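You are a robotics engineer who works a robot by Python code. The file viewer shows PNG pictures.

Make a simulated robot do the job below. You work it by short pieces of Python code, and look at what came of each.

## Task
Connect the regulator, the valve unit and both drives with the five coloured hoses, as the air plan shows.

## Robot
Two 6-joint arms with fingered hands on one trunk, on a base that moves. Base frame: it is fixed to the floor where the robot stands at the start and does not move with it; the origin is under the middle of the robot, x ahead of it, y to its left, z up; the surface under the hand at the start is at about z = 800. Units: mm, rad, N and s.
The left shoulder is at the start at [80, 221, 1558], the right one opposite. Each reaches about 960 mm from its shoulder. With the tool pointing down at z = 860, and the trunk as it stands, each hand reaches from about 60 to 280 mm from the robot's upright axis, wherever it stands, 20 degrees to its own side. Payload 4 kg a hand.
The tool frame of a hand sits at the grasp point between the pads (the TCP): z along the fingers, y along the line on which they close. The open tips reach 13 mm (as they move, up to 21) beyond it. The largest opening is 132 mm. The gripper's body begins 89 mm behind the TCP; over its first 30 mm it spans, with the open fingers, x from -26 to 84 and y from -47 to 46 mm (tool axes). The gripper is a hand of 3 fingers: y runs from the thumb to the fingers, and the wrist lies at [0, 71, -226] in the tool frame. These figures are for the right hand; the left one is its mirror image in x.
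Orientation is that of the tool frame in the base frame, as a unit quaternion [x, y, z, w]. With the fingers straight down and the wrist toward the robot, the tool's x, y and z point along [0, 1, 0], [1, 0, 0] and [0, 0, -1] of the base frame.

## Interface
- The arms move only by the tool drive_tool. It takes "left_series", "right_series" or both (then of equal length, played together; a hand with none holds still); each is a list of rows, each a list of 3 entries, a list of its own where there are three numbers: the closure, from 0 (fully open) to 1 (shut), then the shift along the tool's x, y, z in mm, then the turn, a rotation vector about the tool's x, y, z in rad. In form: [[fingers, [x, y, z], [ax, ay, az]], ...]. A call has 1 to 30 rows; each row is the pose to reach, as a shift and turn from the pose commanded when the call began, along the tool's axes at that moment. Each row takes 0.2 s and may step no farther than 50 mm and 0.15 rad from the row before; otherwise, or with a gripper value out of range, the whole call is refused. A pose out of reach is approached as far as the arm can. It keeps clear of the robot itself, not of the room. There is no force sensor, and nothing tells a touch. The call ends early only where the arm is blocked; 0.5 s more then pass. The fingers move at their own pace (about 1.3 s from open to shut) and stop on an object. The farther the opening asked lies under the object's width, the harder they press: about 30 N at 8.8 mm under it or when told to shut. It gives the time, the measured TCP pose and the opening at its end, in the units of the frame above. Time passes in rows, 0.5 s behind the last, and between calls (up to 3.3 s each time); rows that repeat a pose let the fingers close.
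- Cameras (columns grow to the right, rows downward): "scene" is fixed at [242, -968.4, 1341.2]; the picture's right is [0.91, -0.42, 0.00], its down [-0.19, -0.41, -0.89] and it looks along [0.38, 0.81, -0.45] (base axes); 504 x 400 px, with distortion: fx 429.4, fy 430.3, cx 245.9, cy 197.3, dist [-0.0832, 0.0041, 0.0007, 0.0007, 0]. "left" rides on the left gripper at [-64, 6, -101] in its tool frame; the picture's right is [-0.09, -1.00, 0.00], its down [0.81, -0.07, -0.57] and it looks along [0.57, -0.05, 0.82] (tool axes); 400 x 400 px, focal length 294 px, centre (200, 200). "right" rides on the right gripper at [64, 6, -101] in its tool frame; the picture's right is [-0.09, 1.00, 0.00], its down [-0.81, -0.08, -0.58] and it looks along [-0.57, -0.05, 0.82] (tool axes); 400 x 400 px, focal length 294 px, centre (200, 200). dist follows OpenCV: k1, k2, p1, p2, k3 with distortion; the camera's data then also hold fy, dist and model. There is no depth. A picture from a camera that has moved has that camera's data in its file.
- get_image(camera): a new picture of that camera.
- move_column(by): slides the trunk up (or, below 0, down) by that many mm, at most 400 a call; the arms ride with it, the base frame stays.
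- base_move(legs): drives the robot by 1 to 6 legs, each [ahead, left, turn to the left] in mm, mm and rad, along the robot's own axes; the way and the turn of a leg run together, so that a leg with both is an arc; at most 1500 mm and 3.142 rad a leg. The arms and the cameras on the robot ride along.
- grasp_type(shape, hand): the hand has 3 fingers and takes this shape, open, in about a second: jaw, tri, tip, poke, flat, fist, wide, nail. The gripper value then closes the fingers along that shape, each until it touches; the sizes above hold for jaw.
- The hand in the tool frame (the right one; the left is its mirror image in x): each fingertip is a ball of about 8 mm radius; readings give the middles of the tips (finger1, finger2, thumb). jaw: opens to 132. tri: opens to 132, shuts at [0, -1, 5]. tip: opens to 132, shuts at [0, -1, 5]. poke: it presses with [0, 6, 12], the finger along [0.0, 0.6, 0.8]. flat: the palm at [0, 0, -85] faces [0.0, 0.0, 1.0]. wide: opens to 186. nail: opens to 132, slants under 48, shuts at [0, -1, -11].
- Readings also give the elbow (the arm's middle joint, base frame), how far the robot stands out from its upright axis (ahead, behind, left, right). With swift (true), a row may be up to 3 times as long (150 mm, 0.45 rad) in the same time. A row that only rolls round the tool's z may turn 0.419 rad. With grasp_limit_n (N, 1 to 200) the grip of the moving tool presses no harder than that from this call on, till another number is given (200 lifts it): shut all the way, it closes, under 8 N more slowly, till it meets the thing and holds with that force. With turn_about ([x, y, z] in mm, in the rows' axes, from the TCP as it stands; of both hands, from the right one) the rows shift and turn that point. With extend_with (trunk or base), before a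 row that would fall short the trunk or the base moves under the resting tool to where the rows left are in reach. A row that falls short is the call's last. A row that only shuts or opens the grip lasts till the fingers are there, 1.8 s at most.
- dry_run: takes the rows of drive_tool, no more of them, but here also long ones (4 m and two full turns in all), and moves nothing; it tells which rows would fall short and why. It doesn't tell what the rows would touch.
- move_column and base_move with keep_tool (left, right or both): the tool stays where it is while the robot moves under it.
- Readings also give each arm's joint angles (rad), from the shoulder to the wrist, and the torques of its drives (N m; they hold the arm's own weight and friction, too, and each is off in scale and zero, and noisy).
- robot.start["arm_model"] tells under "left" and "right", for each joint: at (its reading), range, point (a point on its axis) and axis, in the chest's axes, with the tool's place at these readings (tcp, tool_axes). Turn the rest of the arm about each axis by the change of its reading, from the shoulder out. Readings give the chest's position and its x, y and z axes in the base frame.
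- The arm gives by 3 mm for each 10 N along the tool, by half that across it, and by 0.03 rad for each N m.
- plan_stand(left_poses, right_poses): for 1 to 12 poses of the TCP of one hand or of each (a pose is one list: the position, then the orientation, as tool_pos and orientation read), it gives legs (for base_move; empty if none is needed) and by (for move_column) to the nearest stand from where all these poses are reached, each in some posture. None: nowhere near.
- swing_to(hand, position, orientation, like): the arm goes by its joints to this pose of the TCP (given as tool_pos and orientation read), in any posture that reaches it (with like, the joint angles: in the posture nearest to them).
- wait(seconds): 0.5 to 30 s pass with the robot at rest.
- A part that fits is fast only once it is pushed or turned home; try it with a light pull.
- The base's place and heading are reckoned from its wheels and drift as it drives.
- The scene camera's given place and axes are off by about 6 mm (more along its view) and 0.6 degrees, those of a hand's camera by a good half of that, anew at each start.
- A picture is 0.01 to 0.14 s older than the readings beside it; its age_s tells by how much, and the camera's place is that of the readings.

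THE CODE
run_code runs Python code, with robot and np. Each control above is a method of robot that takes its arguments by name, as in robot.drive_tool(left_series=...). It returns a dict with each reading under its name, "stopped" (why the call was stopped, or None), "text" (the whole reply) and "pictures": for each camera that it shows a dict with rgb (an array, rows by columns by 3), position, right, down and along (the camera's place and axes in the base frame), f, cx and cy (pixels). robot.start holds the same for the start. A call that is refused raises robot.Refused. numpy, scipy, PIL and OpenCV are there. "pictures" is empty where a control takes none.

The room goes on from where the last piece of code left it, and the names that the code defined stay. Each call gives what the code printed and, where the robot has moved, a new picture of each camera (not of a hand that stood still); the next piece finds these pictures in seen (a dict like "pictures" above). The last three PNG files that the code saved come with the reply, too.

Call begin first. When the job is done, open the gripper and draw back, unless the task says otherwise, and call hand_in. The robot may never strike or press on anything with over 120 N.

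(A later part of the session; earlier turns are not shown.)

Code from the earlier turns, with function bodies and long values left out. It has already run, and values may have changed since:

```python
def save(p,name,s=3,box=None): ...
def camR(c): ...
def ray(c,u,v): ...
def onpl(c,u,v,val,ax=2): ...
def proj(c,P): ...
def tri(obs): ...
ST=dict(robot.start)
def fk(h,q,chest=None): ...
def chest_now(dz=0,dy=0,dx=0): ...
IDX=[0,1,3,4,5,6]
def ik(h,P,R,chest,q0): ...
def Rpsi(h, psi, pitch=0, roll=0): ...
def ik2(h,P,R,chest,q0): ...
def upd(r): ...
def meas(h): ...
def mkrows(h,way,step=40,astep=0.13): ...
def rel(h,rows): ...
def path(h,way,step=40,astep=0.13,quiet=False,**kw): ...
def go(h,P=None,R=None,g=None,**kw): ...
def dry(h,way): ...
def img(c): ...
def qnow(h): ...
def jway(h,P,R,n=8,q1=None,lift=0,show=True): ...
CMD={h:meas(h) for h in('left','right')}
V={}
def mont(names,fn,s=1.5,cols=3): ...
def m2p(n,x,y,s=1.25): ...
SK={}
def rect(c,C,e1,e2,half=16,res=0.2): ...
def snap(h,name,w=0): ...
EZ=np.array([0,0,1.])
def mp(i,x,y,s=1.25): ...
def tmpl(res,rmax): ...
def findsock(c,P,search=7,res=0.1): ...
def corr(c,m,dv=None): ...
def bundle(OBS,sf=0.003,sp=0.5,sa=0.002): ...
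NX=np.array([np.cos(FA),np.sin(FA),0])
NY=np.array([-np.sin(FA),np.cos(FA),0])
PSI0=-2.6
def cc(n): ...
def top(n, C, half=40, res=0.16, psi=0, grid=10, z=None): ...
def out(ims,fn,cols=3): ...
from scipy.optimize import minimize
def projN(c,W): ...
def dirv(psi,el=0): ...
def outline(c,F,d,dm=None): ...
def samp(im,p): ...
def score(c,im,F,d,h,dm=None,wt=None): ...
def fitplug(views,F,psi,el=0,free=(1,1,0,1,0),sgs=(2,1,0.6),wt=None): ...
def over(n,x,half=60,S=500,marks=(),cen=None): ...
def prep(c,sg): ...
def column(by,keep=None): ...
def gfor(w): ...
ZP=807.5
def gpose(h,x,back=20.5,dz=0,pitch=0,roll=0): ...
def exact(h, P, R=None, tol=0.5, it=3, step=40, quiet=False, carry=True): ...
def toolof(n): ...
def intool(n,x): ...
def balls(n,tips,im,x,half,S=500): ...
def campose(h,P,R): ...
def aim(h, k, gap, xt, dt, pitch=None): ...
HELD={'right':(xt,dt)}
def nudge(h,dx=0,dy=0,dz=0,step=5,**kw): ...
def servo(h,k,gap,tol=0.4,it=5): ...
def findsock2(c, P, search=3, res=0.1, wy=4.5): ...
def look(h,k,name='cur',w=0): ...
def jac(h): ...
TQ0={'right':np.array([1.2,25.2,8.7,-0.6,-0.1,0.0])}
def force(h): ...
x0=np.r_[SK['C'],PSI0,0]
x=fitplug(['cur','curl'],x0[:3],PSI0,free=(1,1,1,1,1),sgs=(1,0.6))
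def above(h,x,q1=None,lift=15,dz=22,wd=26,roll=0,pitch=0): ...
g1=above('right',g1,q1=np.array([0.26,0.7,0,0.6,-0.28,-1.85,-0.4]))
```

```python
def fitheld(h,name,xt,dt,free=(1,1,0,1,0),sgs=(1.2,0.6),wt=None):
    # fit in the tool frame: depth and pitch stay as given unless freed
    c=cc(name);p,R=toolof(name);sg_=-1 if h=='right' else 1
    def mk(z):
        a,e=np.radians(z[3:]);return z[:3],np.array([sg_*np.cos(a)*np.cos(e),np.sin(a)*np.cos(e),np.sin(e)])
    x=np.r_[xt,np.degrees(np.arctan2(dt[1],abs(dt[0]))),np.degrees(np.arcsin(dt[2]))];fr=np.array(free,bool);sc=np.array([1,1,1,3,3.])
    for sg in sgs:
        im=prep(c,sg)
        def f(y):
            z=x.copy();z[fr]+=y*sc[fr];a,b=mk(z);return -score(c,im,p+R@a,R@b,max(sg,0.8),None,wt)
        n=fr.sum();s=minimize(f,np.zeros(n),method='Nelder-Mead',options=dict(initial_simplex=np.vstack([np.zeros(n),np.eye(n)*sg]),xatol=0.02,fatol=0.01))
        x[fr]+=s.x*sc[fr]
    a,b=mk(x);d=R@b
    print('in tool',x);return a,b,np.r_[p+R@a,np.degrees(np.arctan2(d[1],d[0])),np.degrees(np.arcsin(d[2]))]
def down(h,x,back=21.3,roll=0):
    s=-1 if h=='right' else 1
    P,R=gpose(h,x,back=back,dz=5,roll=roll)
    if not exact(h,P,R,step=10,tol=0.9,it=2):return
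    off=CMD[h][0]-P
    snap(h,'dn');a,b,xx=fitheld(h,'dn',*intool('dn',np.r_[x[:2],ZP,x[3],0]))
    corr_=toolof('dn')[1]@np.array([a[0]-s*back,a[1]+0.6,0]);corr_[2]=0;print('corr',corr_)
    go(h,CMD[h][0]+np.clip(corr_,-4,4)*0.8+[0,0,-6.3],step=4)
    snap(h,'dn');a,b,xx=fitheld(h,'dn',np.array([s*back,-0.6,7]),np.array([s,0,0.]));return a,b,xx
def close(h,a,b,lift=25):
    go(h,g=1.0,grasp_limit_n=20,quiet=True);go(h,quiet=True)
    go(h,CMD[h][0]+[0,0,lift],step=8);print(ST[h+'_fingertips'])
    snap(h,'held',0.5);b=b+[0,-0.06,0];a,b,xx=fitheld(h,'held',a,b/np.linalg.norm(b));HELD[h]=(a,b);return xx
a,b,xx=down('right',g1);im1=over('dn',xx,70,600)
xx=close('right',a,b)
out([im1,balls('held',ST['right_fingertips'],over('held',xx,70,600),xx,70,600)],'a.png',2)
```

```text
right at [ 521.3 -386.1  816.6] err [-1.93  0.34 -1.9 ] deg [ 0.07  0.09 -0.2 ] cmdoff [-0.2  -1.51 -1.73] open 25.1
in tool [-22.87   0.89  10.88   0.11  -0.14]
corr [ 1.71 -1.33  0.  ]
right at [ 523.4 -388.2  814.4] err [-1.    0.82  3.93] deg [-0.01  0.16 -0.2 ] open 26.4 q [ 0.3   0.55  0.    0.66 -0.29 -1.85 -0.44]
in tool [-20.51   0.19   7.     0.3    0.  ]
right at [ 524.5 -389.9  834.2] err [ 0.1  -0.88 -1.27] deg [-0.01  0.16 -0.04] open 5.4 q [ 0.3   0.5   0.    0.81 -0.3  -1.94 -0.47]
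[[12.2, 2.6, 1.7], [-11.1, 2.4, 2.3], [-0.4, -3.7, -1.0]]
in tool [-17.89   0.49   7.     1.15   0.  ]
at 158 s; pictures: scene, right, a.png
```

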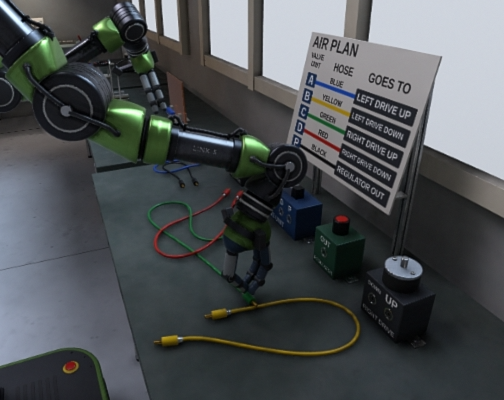

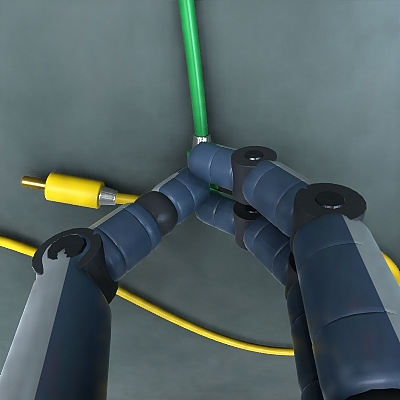

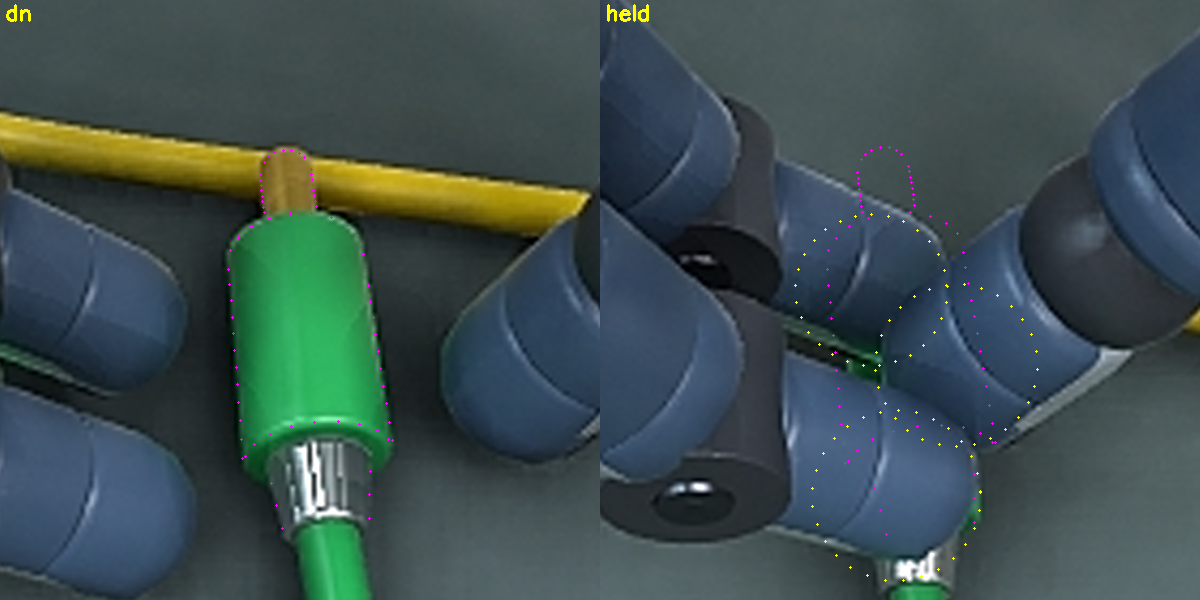

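```python
go('right',CMD['right'][0]+[0,0,5],quiet=True)
go('right',g=gfor(30),quiet=True);go('right')
snap('right','ab',0.5);g1=fitplug(['ab'],np.r_[g1[:2],ZP],g1[3]);print(g1)
out([over('ab',g1,100,700)],'a.png',1)
save(snap('scene','s'),'b.png',4,(100,160,450,400))
```

```text
right at [ 524.3 -389.1  838.5] err [-0.1  -0.08 -1.97] deg [-0.01  0.16 -0.04] open 29.1 q [ 0.3   0.5   0.    0.83 -0.31 -1.96 -0.48]
[ 527.42 -409.99  807.5   -84.46    0.  ]
at 161 s; pictures: scene, right, a.png, b.png
```

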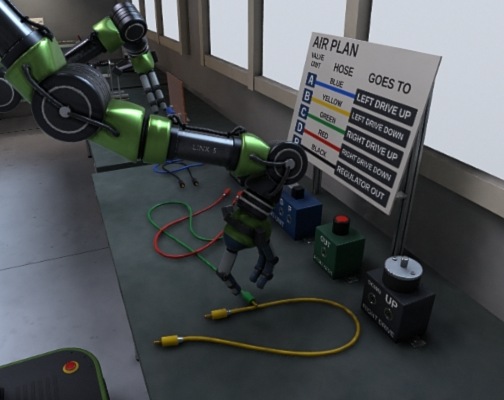

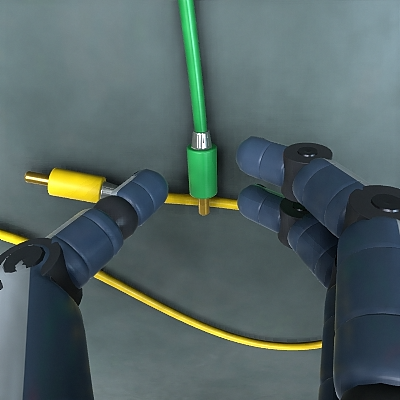

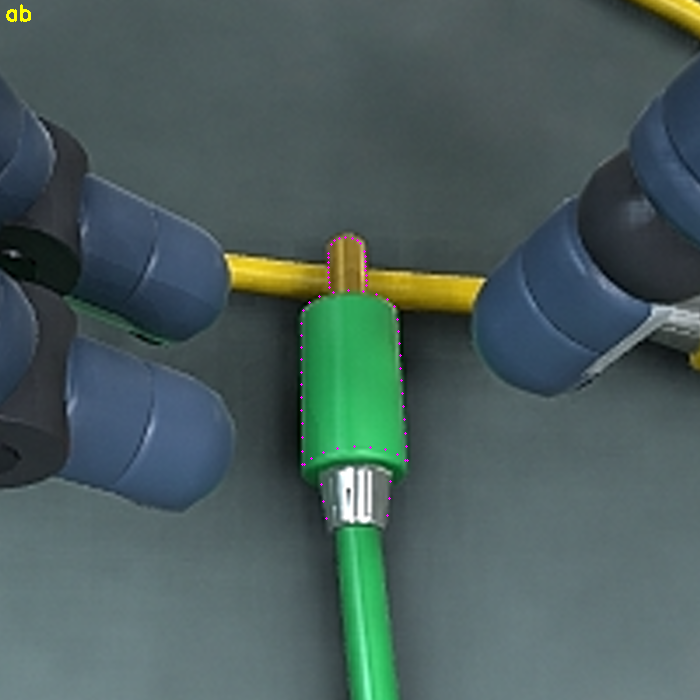

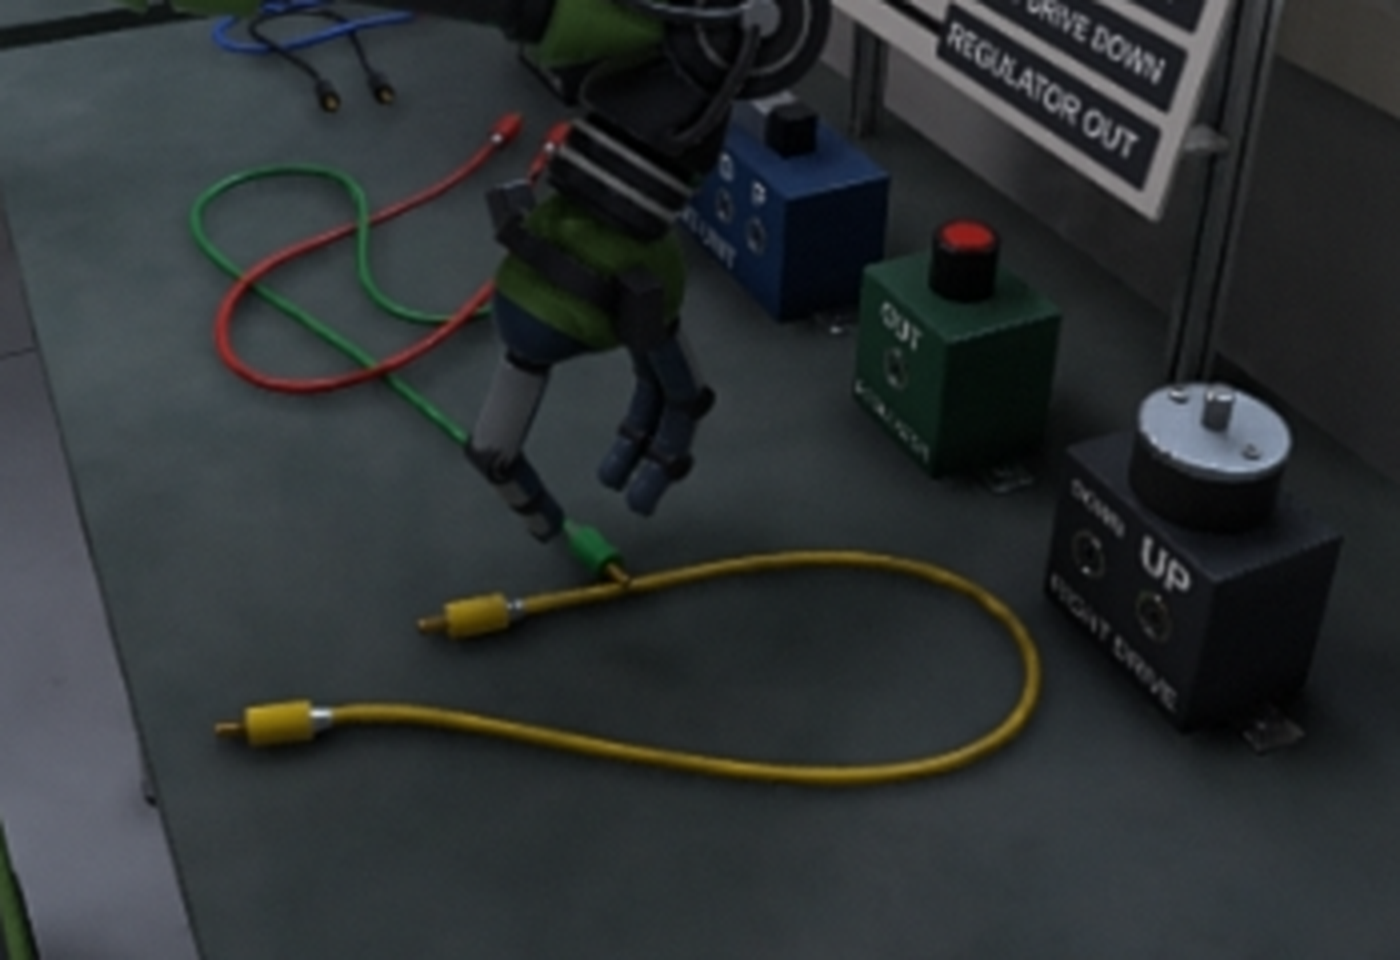

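```python
def down(h,x,back=20.5,roll=None,press=1.5):
    s=-1 if h=='right' else 1
    roll=-3*s if roll is None else roll
    P,R=gpose(h,x,back=back,dz=6,roll=roll)
    if not exact(h,P,R,step=10,tol=0.9,it=2):return
    zs=[meas(h)[0][2]]
    snap(h,'dn');zs.append(toolof('dn')[0][2]);a,b,xx=fitheld(h,'dn',*intool('dn',np.r_[x[:2],ZP,x[3],0]))
    Rt=toolof('dn')[1];aw=Rt@a;d=dirv(x[3]);l=np.array([-d[1],d[0],0])
    corr_=d*(aw@d-back)+l*(aw@l+s*-0.3);dz=814.0-np.mean(zs)-press;print('corr',corr_,dz)
    go(h,CMD[h][0]+np.clip(corr_,-4,4)*0.8+[0,0,dz],step=4)
    snap(h,'dn');a,b,xx=fitheld(h,'dn',np.array([s*back,-0.6,6.5]),np.array([s,0,0.]));return a,b,xx
def grip(h,f):
    go(h,g=1.0,grasp_limit_n=f,quiet=True);go(h,quiet=True);print('grip',f,ST[h+'_opening'],ST[h+'_fingertips'],meas(h)[0])
go('right',g=gfor(24),quiet=True)
a,b,xx=down('right',g1);im1=over('dn',xx,70,600)
grip('right',6);snap('right','held');a,b,xx=fitheld('right','held',a,b)
out([im1,balls('held',ST['right_fingertips'],over('held',xx,70,600),xx,70,600)],'a.png',2)
```

```text
right at [ 524.6 -389.5  819.3] err [-0.84  0.09 -0.2 ] deg [ 0.08  0.33 -0.03] cmdoff [1.13 0.9  0.08] open 23.1
in tool [-23.52  -0.86  12.75  -0.25   0.02]
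corr [ 0.35 -3.01  0.  ] -7.273555498171163
right at [ 525.  -390.7  815.8] err [-1.85  0.39  3.49] deg [-0.    0.4  -0.03] open 23.7 q [ 0.32  0.51  0.    0.75 -0.26 -1.86 -0.41]
in tool [-20.04  -0.73   6.5   -0.18   0.  ]
grip 6 11.3 [[12.2, 11.0, 5.2], [-12.3, 11.5, 5.2], [0.0, -15.1, 3.1]] [ 524.6 -390.9  813.7]
in tool [-19.71  -2.26   6.5   -3.55   0.  ]
at 166 s; pictures: scene, right, a.png
```

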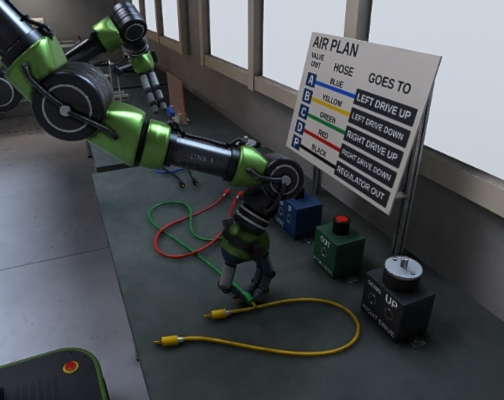

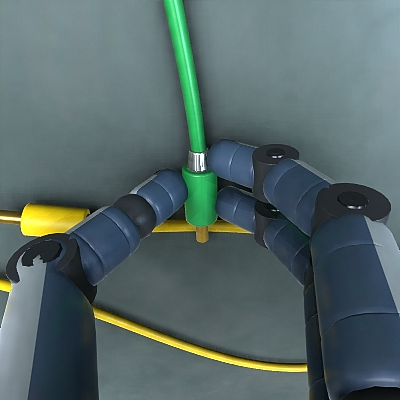

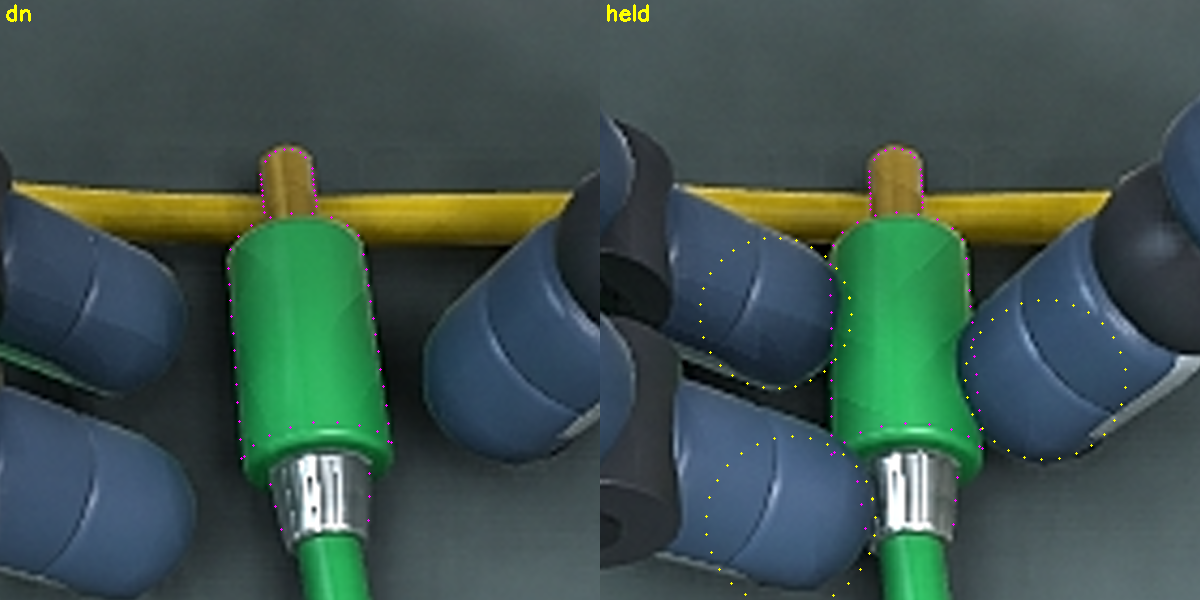

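```python
P0=CMD['right'][0].copy();d=dirv(-84)
path('right',[(P0+[0,0,8],None),(P0+[0,0,8]-25*d,None),(P0-25*d,None)],step=8)
go('right',g=gfor(24),quiet=True);go('right',CMD['right'][0]+[0,0,10],quiet=True)
snap('right','ab',0.5);g1=fitplug(['ab'],np.r_[g1[:2]-25*d[:2],ZP],g1[3]);print(g1)
a,b,xx=down('right',g1,back=21.5);im1=over('dn',xx,70,600)
grip('right',6);snap('right','held');a,b,xx=fitheld('right','held',a,b)
out([im1,balls('held',ST['right_fingertips'],over('held',xx,70,600),xx,70,600)],'a.png',2)
```

```text
right at [ 523.9 -365.4  816.2] err [-0.34  0.83  3.89] deg [-0.15  0.24 -0.12] open 9.3 q [ 0.27  0.47  0.    0.81 -0.23 -1.89 -0.37]
[ 523.85 -384.97  807.5   -90.37    0.  ]
right at [ 524.  -364.1  818.5] err [ 0.01 -0.63 -1.  ] deg [0.01 0.25 0.04] cmdoff [ 1.53  1.16 -0.74] open 23.4
in tool [-21.61  -1.76  10.41  -0.12  -0.01]
corr [-0.95 -0.1   0.  ] -5.75639693971641
right at [ 523.3 -364.3  815.6] err [-1.46 -1.91  2.6 ] deg [-0.07  0.49  0.12] open 24.0 q [ 0.28  0.48  0.    0.8  -0.17 -1.91 -0.27]
in tool [-21.29  -0.5    6.5   -0.19   0.  ]
grip 6 8.3 [[12.1, 10.1, 4.3], [-12.2, 11.5, 6.0], [0.8, -15.2, 4.6]] [ 523.2 -364.4  815.2]
in tool [-21.81  -2.91   6.5   -4.57   0.  ]
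at 174 s; pictures: scene, right, a.png
```

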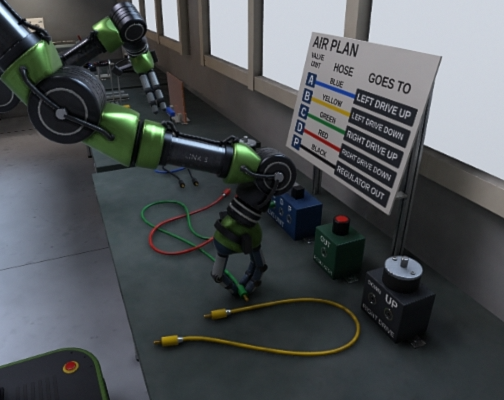

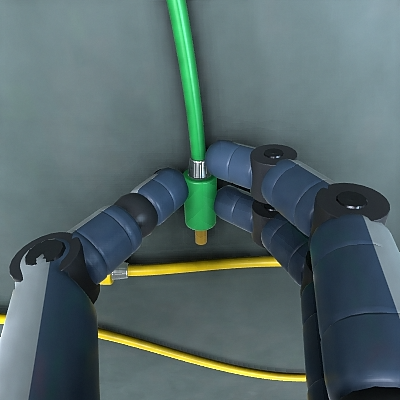

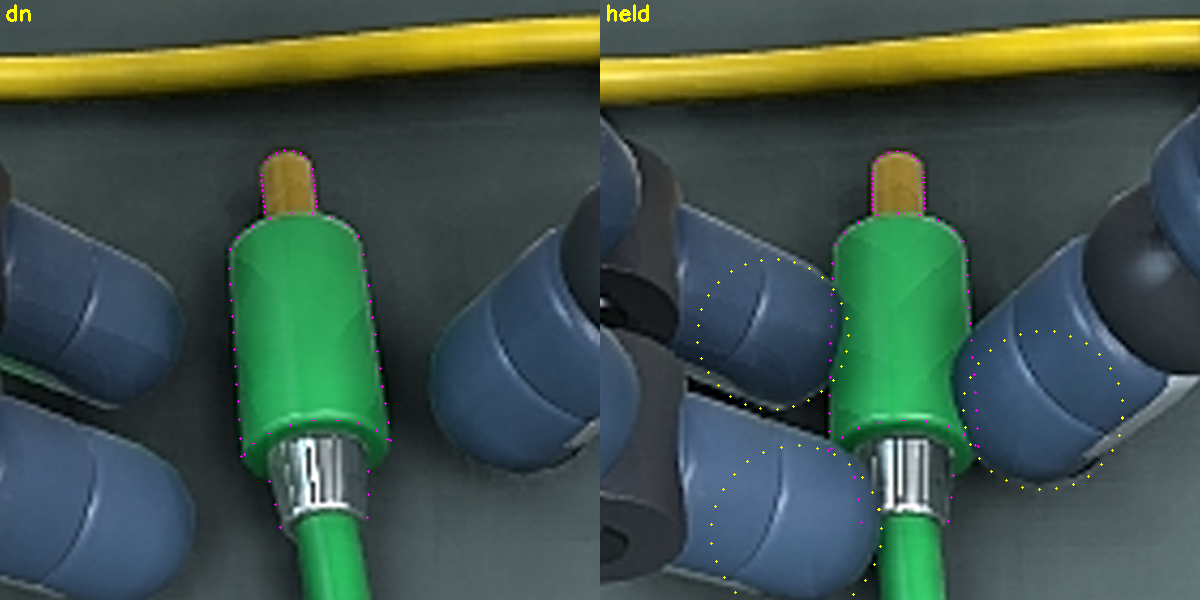

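```python
def finish_grip(h,a,b,lift=25,zt=7.2):
    grip(h,12);grip(h,20)
    go(h,CMD[h][0]+[0,0,lift],step=8);snap(h,'held',0.5)
    s=-1 if h=='right' else 1
    a=a+np.array([s*0.83,0,1])*(zt-a[2]);a,b,xx=fitheld(h,'held',a,b);HELD[h]=(a,b);return xx
xx=finish_grip('right',a,b)
fitheld('right','held',*HELD['right'],free=(1,1,1,1,0),sgs=(0.6,))
out([balls('held',ST['right_fingertips'],over('held',xx,70,600),xx,70,600)],'a.png',1)
```

```text
grip 12 9.0 [[12.1, 10.1, 4.3], [-12.2, 11.5, 6.0], [0.7, -13.9, 3.4]] [ 524.  -363.2  812.9]
grip 20 9.3 [[12.1, 10.1, 4.3], [-12.2, 11.5, 6.0], [-0.3, -13.4, 2.7]] [ 523.9 -363.2  812.6]
right at [ 524.  -361.3  838.2] err [-0.76  1.09  0.2 ] deg [-0.07  0.33  0.04] open 9.2 q [ 0.27  0.44  0.    0.94 -0.18 -2.   -0.29]
in tool [-22.78  -2.38   7.2   -4.98   0.  ]
in tool [-21.31  -2.18   5.47  -4.77   0.  ]
at 177 s; pictures: scene, right, a.png
```

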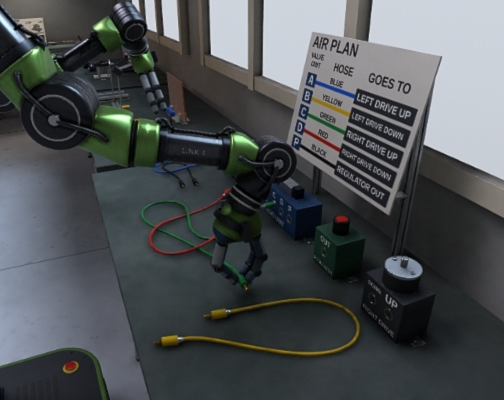

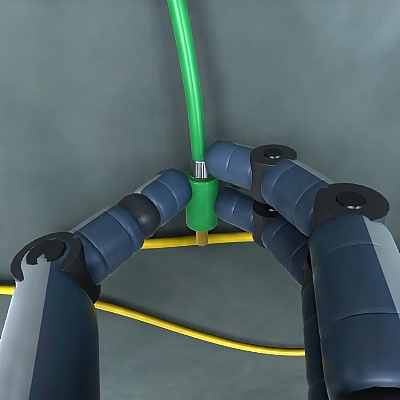

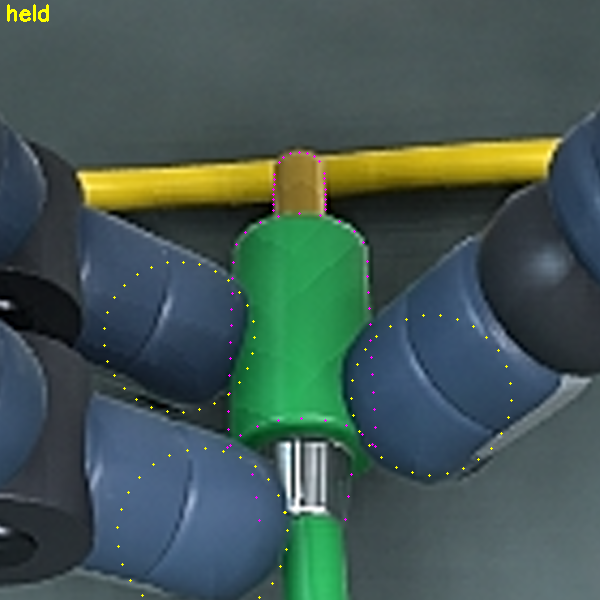

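```python
def setdepth(h,zt):
    a,b=HELD[h];c=cc('held');p,R=toolof('held');o=R.T@(c['position']-p);HELD[h]=(o+(a-o)*(zt-o[2])/(a[2]-o[2]),b);print(HELD[h])
setdepth('right',6.4)
P,R=aim('right','RU',0,*HELD['right'])
for dz in(-100,-130,-160):print(dz,ik2('right',P+[5,0,0],R,chest_now(dz),np.array([0.4,0.8,0,0.8,-0.6,-1.2,-1.8])))
path('right',jway('right',[590,-480,870],R,lift=15,q1=np.array([0.4,0.6,0,0.8,-0.6,-1.2,-1.8])),step=25)
column(-140,'right')
P,R=aim('right','RU',30,*HELD['right']);go('right',P+[-10,0,5],R,step=20);exact('right',P,R,step=10,it=1)
x,S,e=look('right','RU');a,b,xx=fitheld('right','cur',*HELD['right']);HELD['right']=(a,b)
out([over('cur',xx,70,600,marks=[S])],'a.png',1)
```

```text
(array([-22.12,  -2.32,   6.4 ]), array([-1.  , -0.09,  0.  ]))
-100 (array([ 0.44,  1.  ,  0.  ,  0.25, -0.74, -0.98, -1.71]), np.float64(10.262404781187243))
-130 (array([ 0.44,  1.04,  0.  ,  0.25, -0.72, -1.05, -1.76]), np.float64(1.3751834971514691))
-160 (array([ 0.44,  0.94,  0.  ,  0.54, -0.66, -1.2 , -1.9 ]), np.float64(3.3270148639649344e-13))
q target [ 0.35  0.49  0.    0.94 -0.69 -1.21 -1.79] e 0.0
[[ 543.32  558.63  570.5   579.03  584.59  587.75  589.27  590.  ]
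 [-371.86 -381.87 -392.84 -405.31 -419.84 -436.95 -456.98 -480.  ]
 [ 843.37  849.72  855.75  860.54  863.79  865.78  867.41  870.  ]]
right at [ 588.  -480.5  870.3] err [-2.  -0.5  0.3] deg [-0.12  0.11  0.14] open 8.8 q [ 0.36  0.47  0.    0.98 -0.68 -1.22 -1.8 ]
chest [4.1, 0.3, 1355.7] None [array([536.4, 219.7, 901.2]), array([ 587.7, -480.5,  870.6])]
right at [ 638.3 -573.3  855.6] err [ 2.19  0.6  -1.64] deg [ 0.   -0.11 -0.09] open 8.8 q [ 0.47  0.72  0.    0.92 -0.62 -1.3  -2.02]
right at [ 644.2 -574.2  851. ] err [-1.91 -0.3  -1.24] deg [ 0.   -0.11  0.02] cmdoff [-2.9  -1.32  0.86] open 8.8
gap 31.5  tip dy -1.73 dz -0.74 | yaw -0.2 el 0.1 | sock 0.78 [-0.  -0.4  0.6] tool [ 644.2 -574.2  851. ] cmd-meas [-0.99 -1.02  2.09] tq [ 1.16 25.34  8.97 -0.42  0.26 -0.02]
in tool [-22.    -2.42   6.4   -4.99   0.  ]
at 187 s; pictures: scene, right, left, a.png
```

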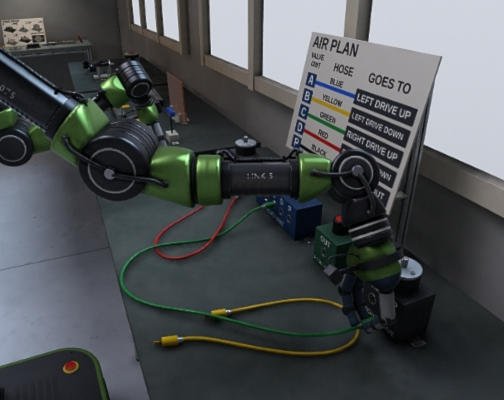

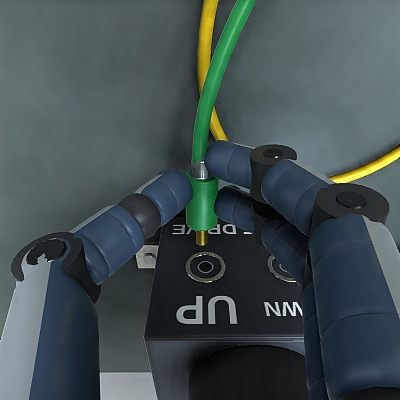

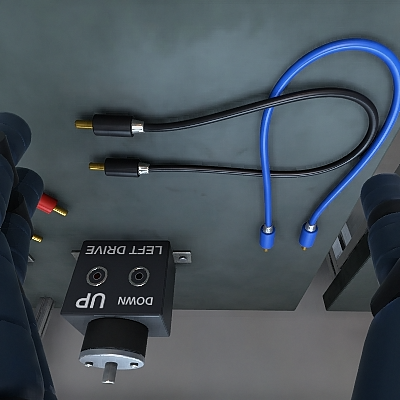

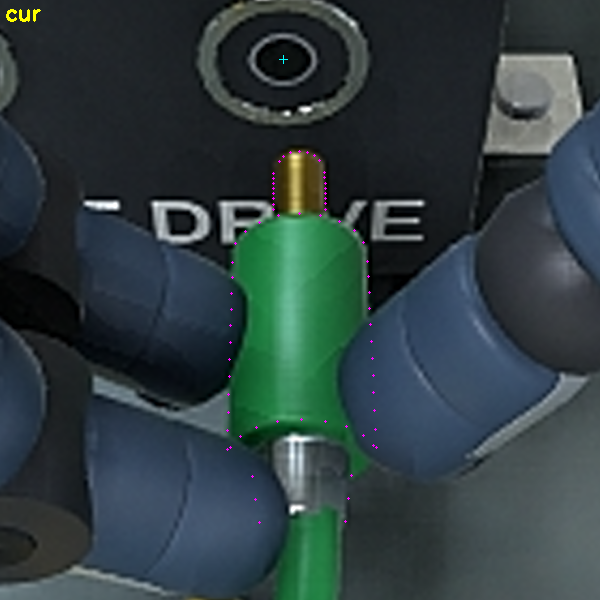

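```python
def look(h,k,name='cur',w=0,pr=True):
    snap(h,name,w);c=V[name]
    p,R=toolof(name);c['position']=c['position']+(meas(h)[0]-p)*0.5   # two independent readings
    c=cc(name);p,R=toolof(name);xt,dt=HELD[h];F=p+R@xt;d=R@dt
    x=np.r_[F,np.degrees(np.arctan2(d[1],d[0])),np.degrees(np.arcsin(d[2]))]
    gap=(SK[k]-F)@NX
    C,s1=findsock2(c,SK[k]);o=C-SK[k] if s1>0.5 and gap>8 else np.zeros(3)
    S=SK[k]+o;tip=F+14*d-S
    Fs=force(h) if h in TQ0 else np.zeros(3)
    if pr:print('gap %.1f  tip dy %.2f dz %.2f | yaw %.1f el %.1f | sock %.2f'%(gap,tip@NY,tip[2],x[3]-PSI0,x[4],s1),o.round(1),'cmd-meas',(CMD[h][0]-p).round(1),'F',Fs.round(1))
    return x,S,np.array([gap,tip@NY,tip[2]])
def tq(h): return np.array(ST[h+'_joint torques'])[IDX]
def approach(h,k,gap=17.5,tol=0.5):
    TQ0[h]=tq(h);x,S,e=look(h,k)
    if e[0]>gap+6: nudge(h,e[0]-gap-4,-0.8*e[1],-0.8*e[2],step=8);x,S,e=look(h,k)
    for i in range(4):
        if i and e[0]<gap+1.5 and np.abs(e[1:]).max()<tol:break
        nudge(h,max(0,e[0]-gap)*0.8,-0.7*e[1],-0.6*e[2]);x,S,e=look(h,k)
    TQ0[h]=tq(h);return x,S,e
def enter(h,k,e):
    ims=[]
    for dx in (max(e[0]-14.5,1),2.5,2.5):
        nudge(h,dx);x,S,e=look(h,k);ims.append(over('cur',x,50,500,marks=[S]))
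        if force(h)[0]>4.5:break
    return ims,e
column(-25,'right')
x,S,e=approach('right','RU');im0=over('cur',x,50,500,marks=[S])
ims,e=enter('right','RU',e);out([im0]+ims,'a.png',2)
```

```text
chest [3.9, -1.5, 1332.1] None [array([539.2, 218.8, 876.3]), array([ 644.4, -575.4,  852.4])]
gap 31.5  tip dy -2.66 dz 0.25 | yaw -0.1 el 0.1 | sock 0.79 [ 0.   0.3 -0.1] cmd-meas [-0.2  0.6  0.1] F [0. 0. 0.]
gap 22.0  tip dy 0.43 dz -0.42 | yaw -0.0 el 0.1 | sock 0.75 [ 0.   0.5 -1.5] cmd-meas [ 0.2 -0.5  2. ] F [-0.1  0.3  0.6]
gap 17.9  tip dy -0.32 dz -0.92 | yaw 0.0 el 0.1 | sock 0.80 [ 0.   0.6 -0.7] cmd-meas [-0.3 -0.1  1.9] F [-0.5  0.8  1.1]
gap 17.4  tip dy -0.02 dz -0.18 | yaw -0.1 el 0.1 | sock 0.78 [ 0.   0.4 -0.4] cmd-meas [-0.4 -0.   1.4] F [-0.7  0.8  1.4]
gap 14.3  tip dy -0.10 dz 0.37 | yaw -0.1 el 0.1 | sock 0.71 [ 0.   0.5 -0.7] cmd-meas [-0.7 -0.   1.2] F [ 0.4 -0.2 -0.3]
gap 11.4  tip dy 0.18 dz -0.25 | yaw -0.1 el 0.1 | sock 0.72 [0.  0.  0.5] cmd-meas [-1.   0.2  0.6] F [ 1.  -0.3 -0.7]
gap 10.7  tip dy -0.32 dz 0.50 | yaw -0.1 el -0.0 | sock 0.70 [ 0.   1.  -0.9] cmd-meas [ 0.7 -0.4  1.2] F [ 3.3 -0.3  0.1]
at 192 s; pictures: scene, right, left, a.png
```

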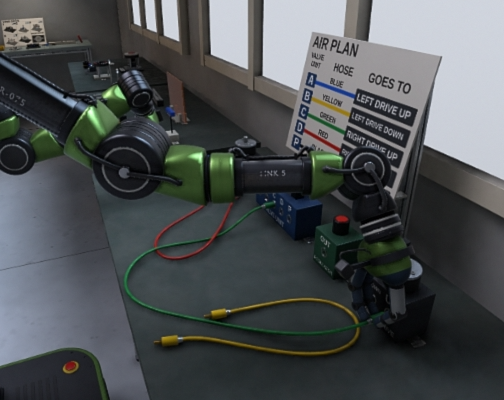

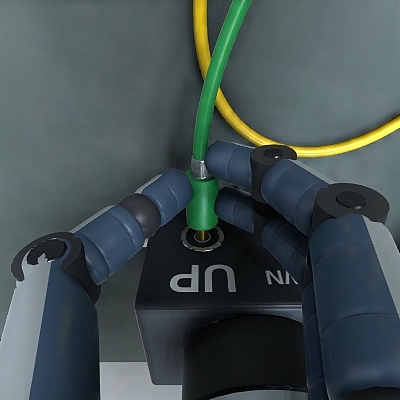

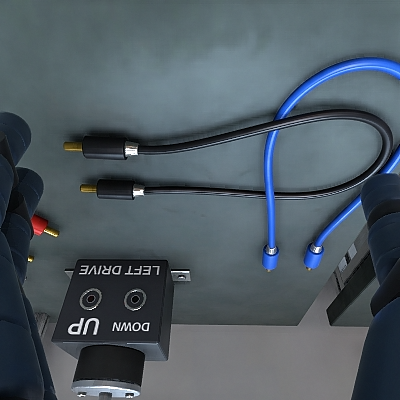

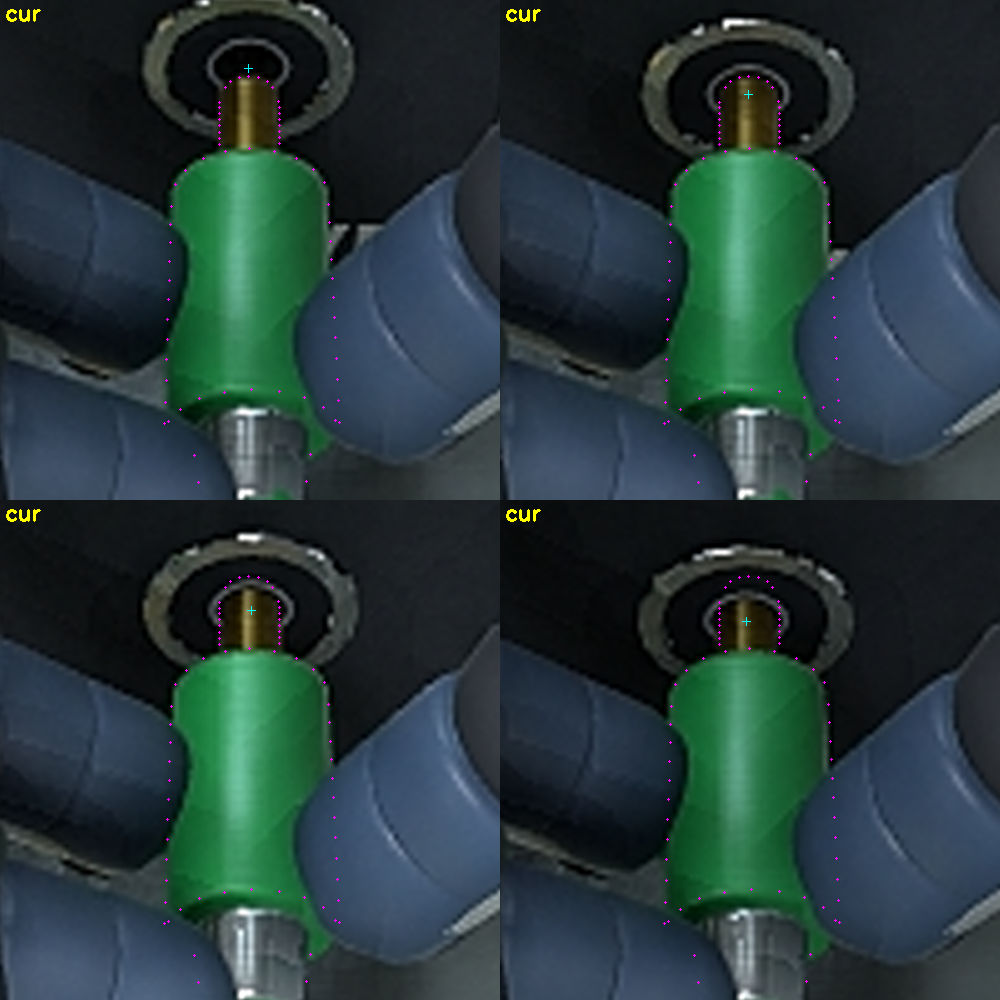

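```python
def push(h,k,fmax=21,n=14):
    go(h,g=1.0,grasp_limit_n=28,quiet=True);F=force(h);Fp=F[0];ims=[];gaps=[]
    for i in range(n):
        dz=np.clip(0.55-0.2*F[2],-0.6,1.0);dy=np.clip(-0.1*F[1],-0.4,0.4)
        if not nudge(h,2,dy,dz):break
        x,S,e=look(h,k);F=force(h);ims.append(over('cur',x,50,400));gaps.append(e[0])
        if F[0]>fmax:break
        if len(gaps)>2 and max(gaps[-2:])<0.3 and F[0]>13:break
    return ims
ims=push('right','RU');out(ims[-6:],'a.png',3)
```

```text
gap 9.0  tip dy -0.65 dz 0.25 | yaw -0.1 el -0.0 | sock 0.71 [0.1 1.2 0. ] cmd-meas [ 1.  -0.3  1. ] F [5.6 0.5 0.9]
gap 5.7  tip dy -0.46 dz 1.41 | yaw -0.1 el -0.1 | sock 0.64 [0. 0. 0.] cmd-meas [-0.3  0.7  0.2] F [ 4.8 -0.2  0.6]
gap 5.9  tip dy -0.81 dz 0.33 | yaw -0.0 el -0.2 | sock 0.63 [0. 0. 0.] cmd-meas [1.9 1.  1.6] F [6.8 0.3 1.2]
gap 5.3  tip dy -1.39 dz 0.30 | yaw -0.1 el -0.4 | sock 0.63 [0. 0. 0.] cmd-meas [3.4 1.4 1.8] F [8.2 0.2 1.1]
gap 4.4  tip dy -1.43 dz 1.12 | yaw -0.1 el -0.5 | sock 0.58 [0. 0. 0.] cmd-meas [4.4 1.4 1.3] F [11.8  0.2  1.9]
gap 3.5  tip dy -0.59 dz 0.38 | yaw -0.2 el -0.5 | sock 0.54 [0. 0. 0.] cmd-meas [5.5 0.5 2.2] F [13.7  0.2  1. ]
gap -0.1  tip dy -0.62 dz 1.13 | yaw -0.2 el -0.4 | sock 0.15 [0. 0. 0.] cmd-meas [3.9 0.6 1.8] F [10.8  1.4  0.9]
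gap -0.4  tip dy -0.46 dz 1.06 | yaw -0.2 el -0.5 | sock 0.11 [0. 0. 0.] cmd-meas [5.6 0.1 2.2] F [12.6  1.9  1.3]
gap -0.9  tip dy -0.58 dz 1.03 | yaw -0.1 el -0.6 | sock 0.14 [0. 0. 0.] cmd-meas [7.1 0.  2.5] F [15.9  1.1  0.8]
at 197 s; pictures: scene, right, a.png
```

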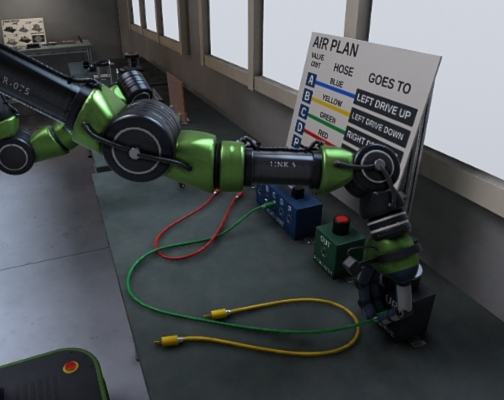

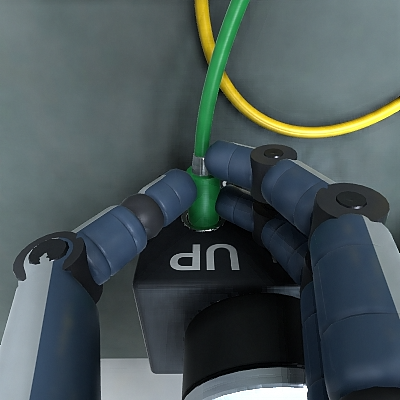

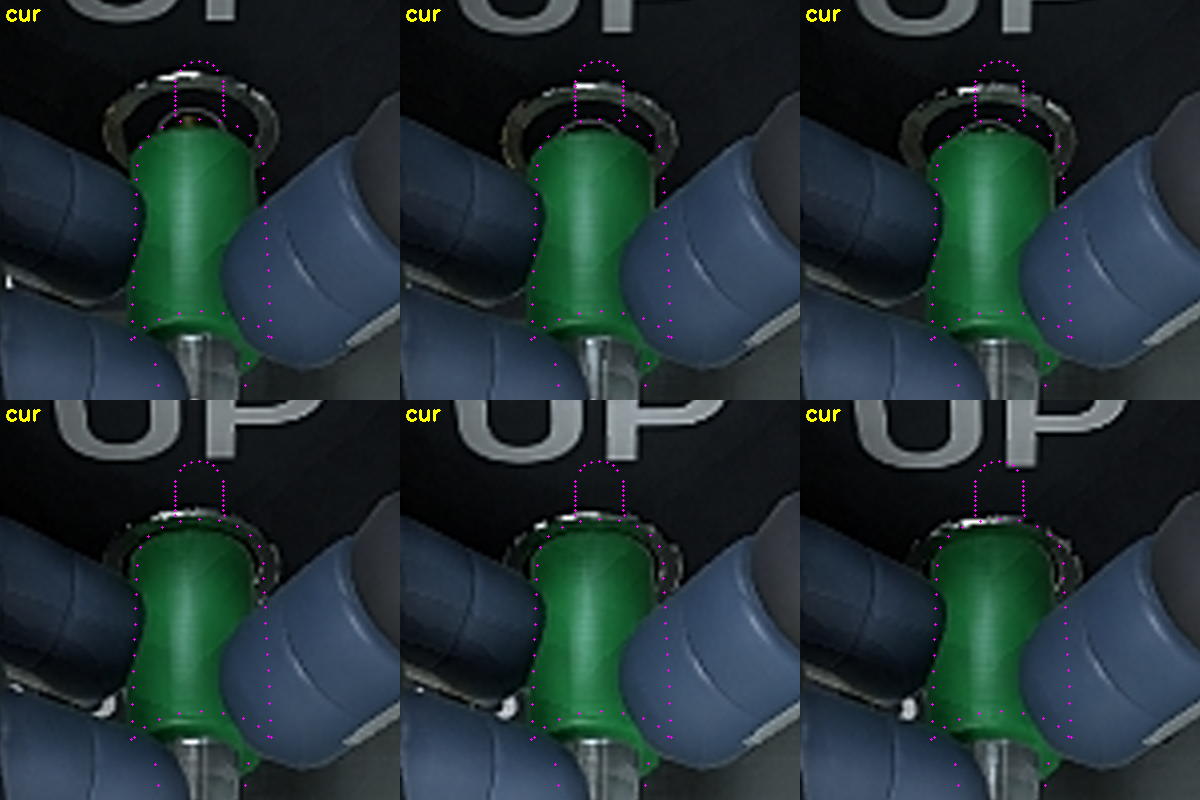

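```python
def toforce(h,fx,it=4,tol=1.3):
    for i in range(it):
        F=force(h)
        if abs(F[0]-fx)<tol and abs(F[2])<2.5:break
        dx=np.clip((fx-F[0])*0.5,-6,4);nudge(h,dx,np.clip(-0.15*F[1],-.6,.6),np.clip(0.25*dx-0.2*F[2],-2.5,2))
    return force(h)
def tug(h,k):
    print('neutral',toforce(h,0));print('pull',toforce(h,-4));x,S,e=look(h,k);im=over('cur',x,50,500)
    print('seat',toforce(h,7));print('neutral',toforce(h,1));return im,e
def letgo(h,k,wd=22,side=0):
    go(h,g=gfor(wd),quiet=True);go(h,quiet=True)
    P=CMD[h][0];path(h,[(P-NX*4+EZ*12+NY*side,None),(P-NX*30+EZ*40+NY*side,None)],step=8,quiet=True)
    snap(h,'cur',0.5);x0=np.r_[SK[k],PSI0,0]
    C,s=findsock2(cc('cur'),SK[k],wy=8);x=fitplug(['cur'],SK[k],PSI0,free=(1,1,0,1,0),sgs=(1,0.6));print('seated gap',(SK[k]-x[:3])@NX,x);return over('cur',x,50,500,marks=[SK[k]])
im,e=tug('right','RU')
if e[0]<2: out([im,letgo('right','RU')],'a.png',2)
```

```text
neutral [-0.67  0.55 -1.35]
pull [-4.05  0.05  0.85]
gap 0.7  tip dy -0.65 dz 0.37 | yaw -0.2 el 0.3 | sock 0.15 [0. 0. 0.] cmd-meas [-2.1  0.   1.7] F [-4.   0.1  0.8]
seat [ 7.59 -2.43  0.91]
neutral [ 1.43  0.85 -0.82]
seated gap -1.1738741358584484 [ 699.45 -576.72  845.84   -2.79    0.  ]
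at 207 s; pictures: scene, right, a.png
```

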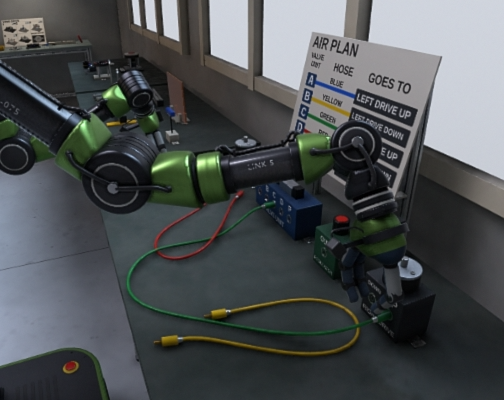

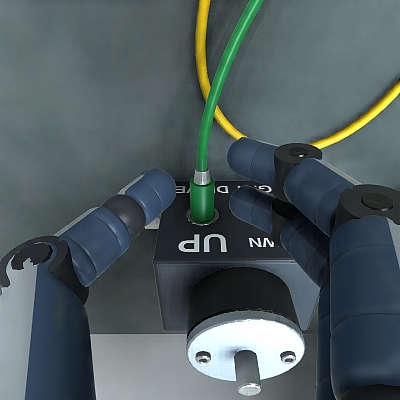

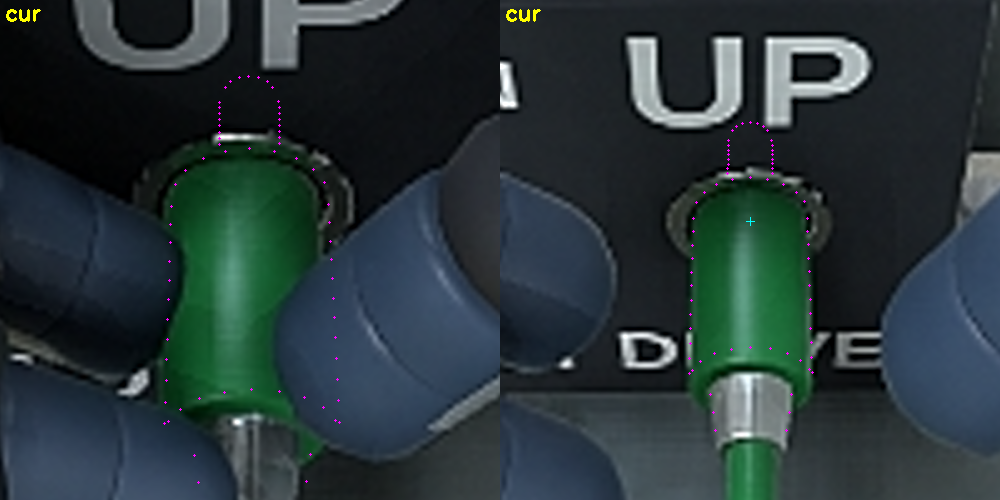

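```python
print(ik2('left',np.array([470,370,930]),Rpsi('left',-15,25),chest_now(),qnow('left')))
path('left',jway('left',[470,370,930],Rpsi('left',-15,25),show=False))
go('right',[590,-520,910],step=30,quiet=True);go('right',g=0,quiet=True)
path('right',jway('right',[500,-200,950],Rpsi('right',30,10),show=False))
snap('right','rr1',0.5);save(V['rr1'],'a.png',2.5)
```

```text
(array([ 0.36, -0.09,  0.  ,  2.31, -0.34, -1.48, -2.14]), np.float64(2.5827561349319514e-13))
left at [465.8 370.8 928.9] err [-4.2  0.8 -1.1] deg [-0.07 -0.04 -0.08] open 131.3 q [ 0.37 -0.1   0.    2.33 -0.33 -1.48 -2.15]
right at [ 501.  -200.8  950.2] err [ 1.  -0.8  0.2] deg [ 0.22 -0.16 -0.08] open 130.9 q [-0.18  0.11  0.    2.22 -0.62 -1.84 -2.17]
at 217 s; pictures: scene, right, left, a.png
```

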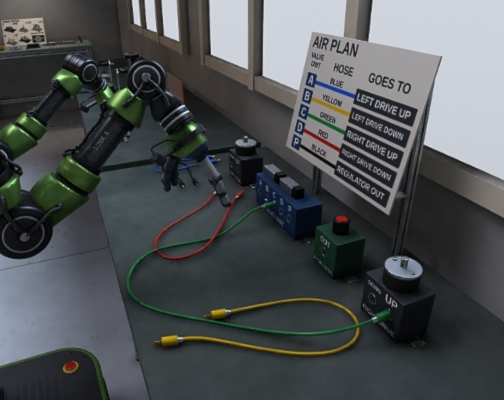

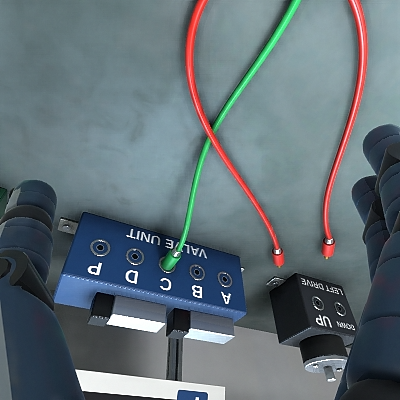

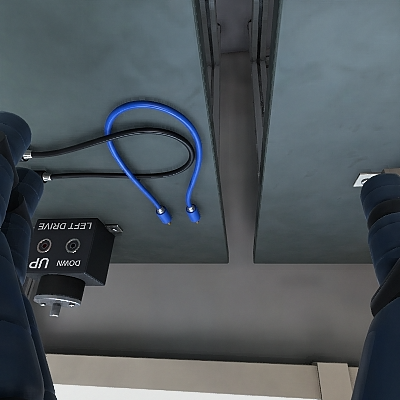

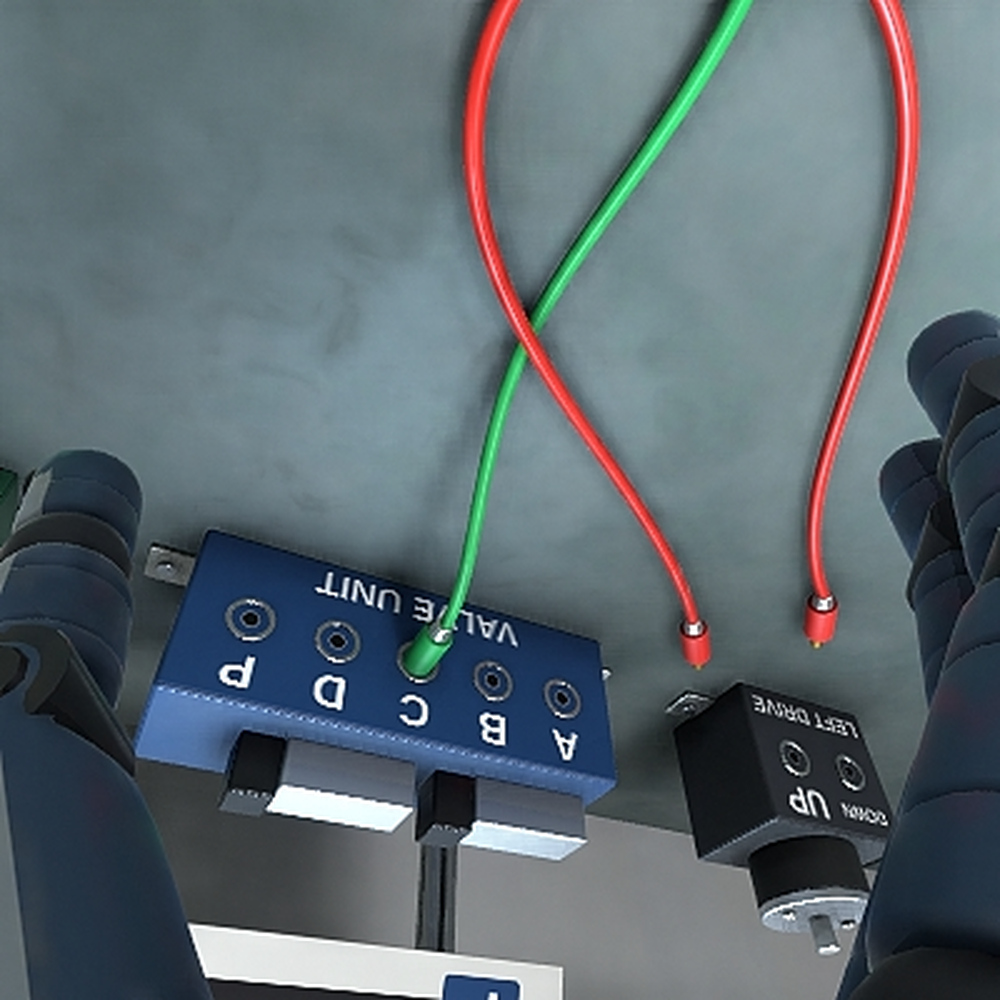

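```python
go('right',[620,-40,900],Rpsi('right',45,0),quiet=False);snap('right','rr2',0.5)
r2=fitplug(['rr1','rr2'],onpl(cc('rr1'),278.5,263,ZP),50,sgs=(3,2,1,0.6));r1=fitplug(['rr1','rr2'],onpl(cc('rr1'),328,253,ZP),50,sgs=(3,2,1,0.6));print(r1,r2)
for x in(r1,r2):
    P,R=gpose('right',x);print(P,ik2('right',P,R,chest_now(),qnow('right')))
out([over('rr2',r1,60),over('rr2',r2,60),top('rr2',[690,0,807.5],80,0.32,0,20)[:500,:500]],'a.png')
print('valve top corner',tri([(cc('r2'),*m2p('r2',1459,385)),(cc('re'),*mp(3,449,795))]),tri([(cc('lf'),*mp(4,864,845)),(cc('lg'),*mp(5,1371,839)),(cc('lh'),*mp(6,347,1381))]))
```

```text
right at [621.9 -38.8 899.1] err [ 1.9  1.2 -0.9] deg [-0.18  0.42  0.03] open 130.9 q [-0.44  0.51  0.    1.48 -0.66 -1.69 -2.1 ]
[658.13  66.09 807.5   36.9    0.  ] [703.51  17.19 807.5   39.06   0.  ]
[641.74  53.78 813.5 ] (array([-0.56,  0.72,  0.  ,  0.86, -0.69, -1.52, -1.64]), np.float64(4.443544141725109e-12))
[687.59   4.27 813.5 ] (array([-0.46,  0.78,  0.  ,  0.74, -0.69, -1.39, -1.71]), np.float64(2.6126779389220604e-13))
valve top corner (array([725.74, -50.53, 884.  ]), [array([ 5.71, -1.1 ]), array([-4.81,  0.08])]) (array([730.43, -33.52, 881.59]), [array([ 0.54, -1.95]), array([-2.68, -2.83]), array([-0.62,  5.25])])
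at 219 s; pictures: scene, right, a.png
```

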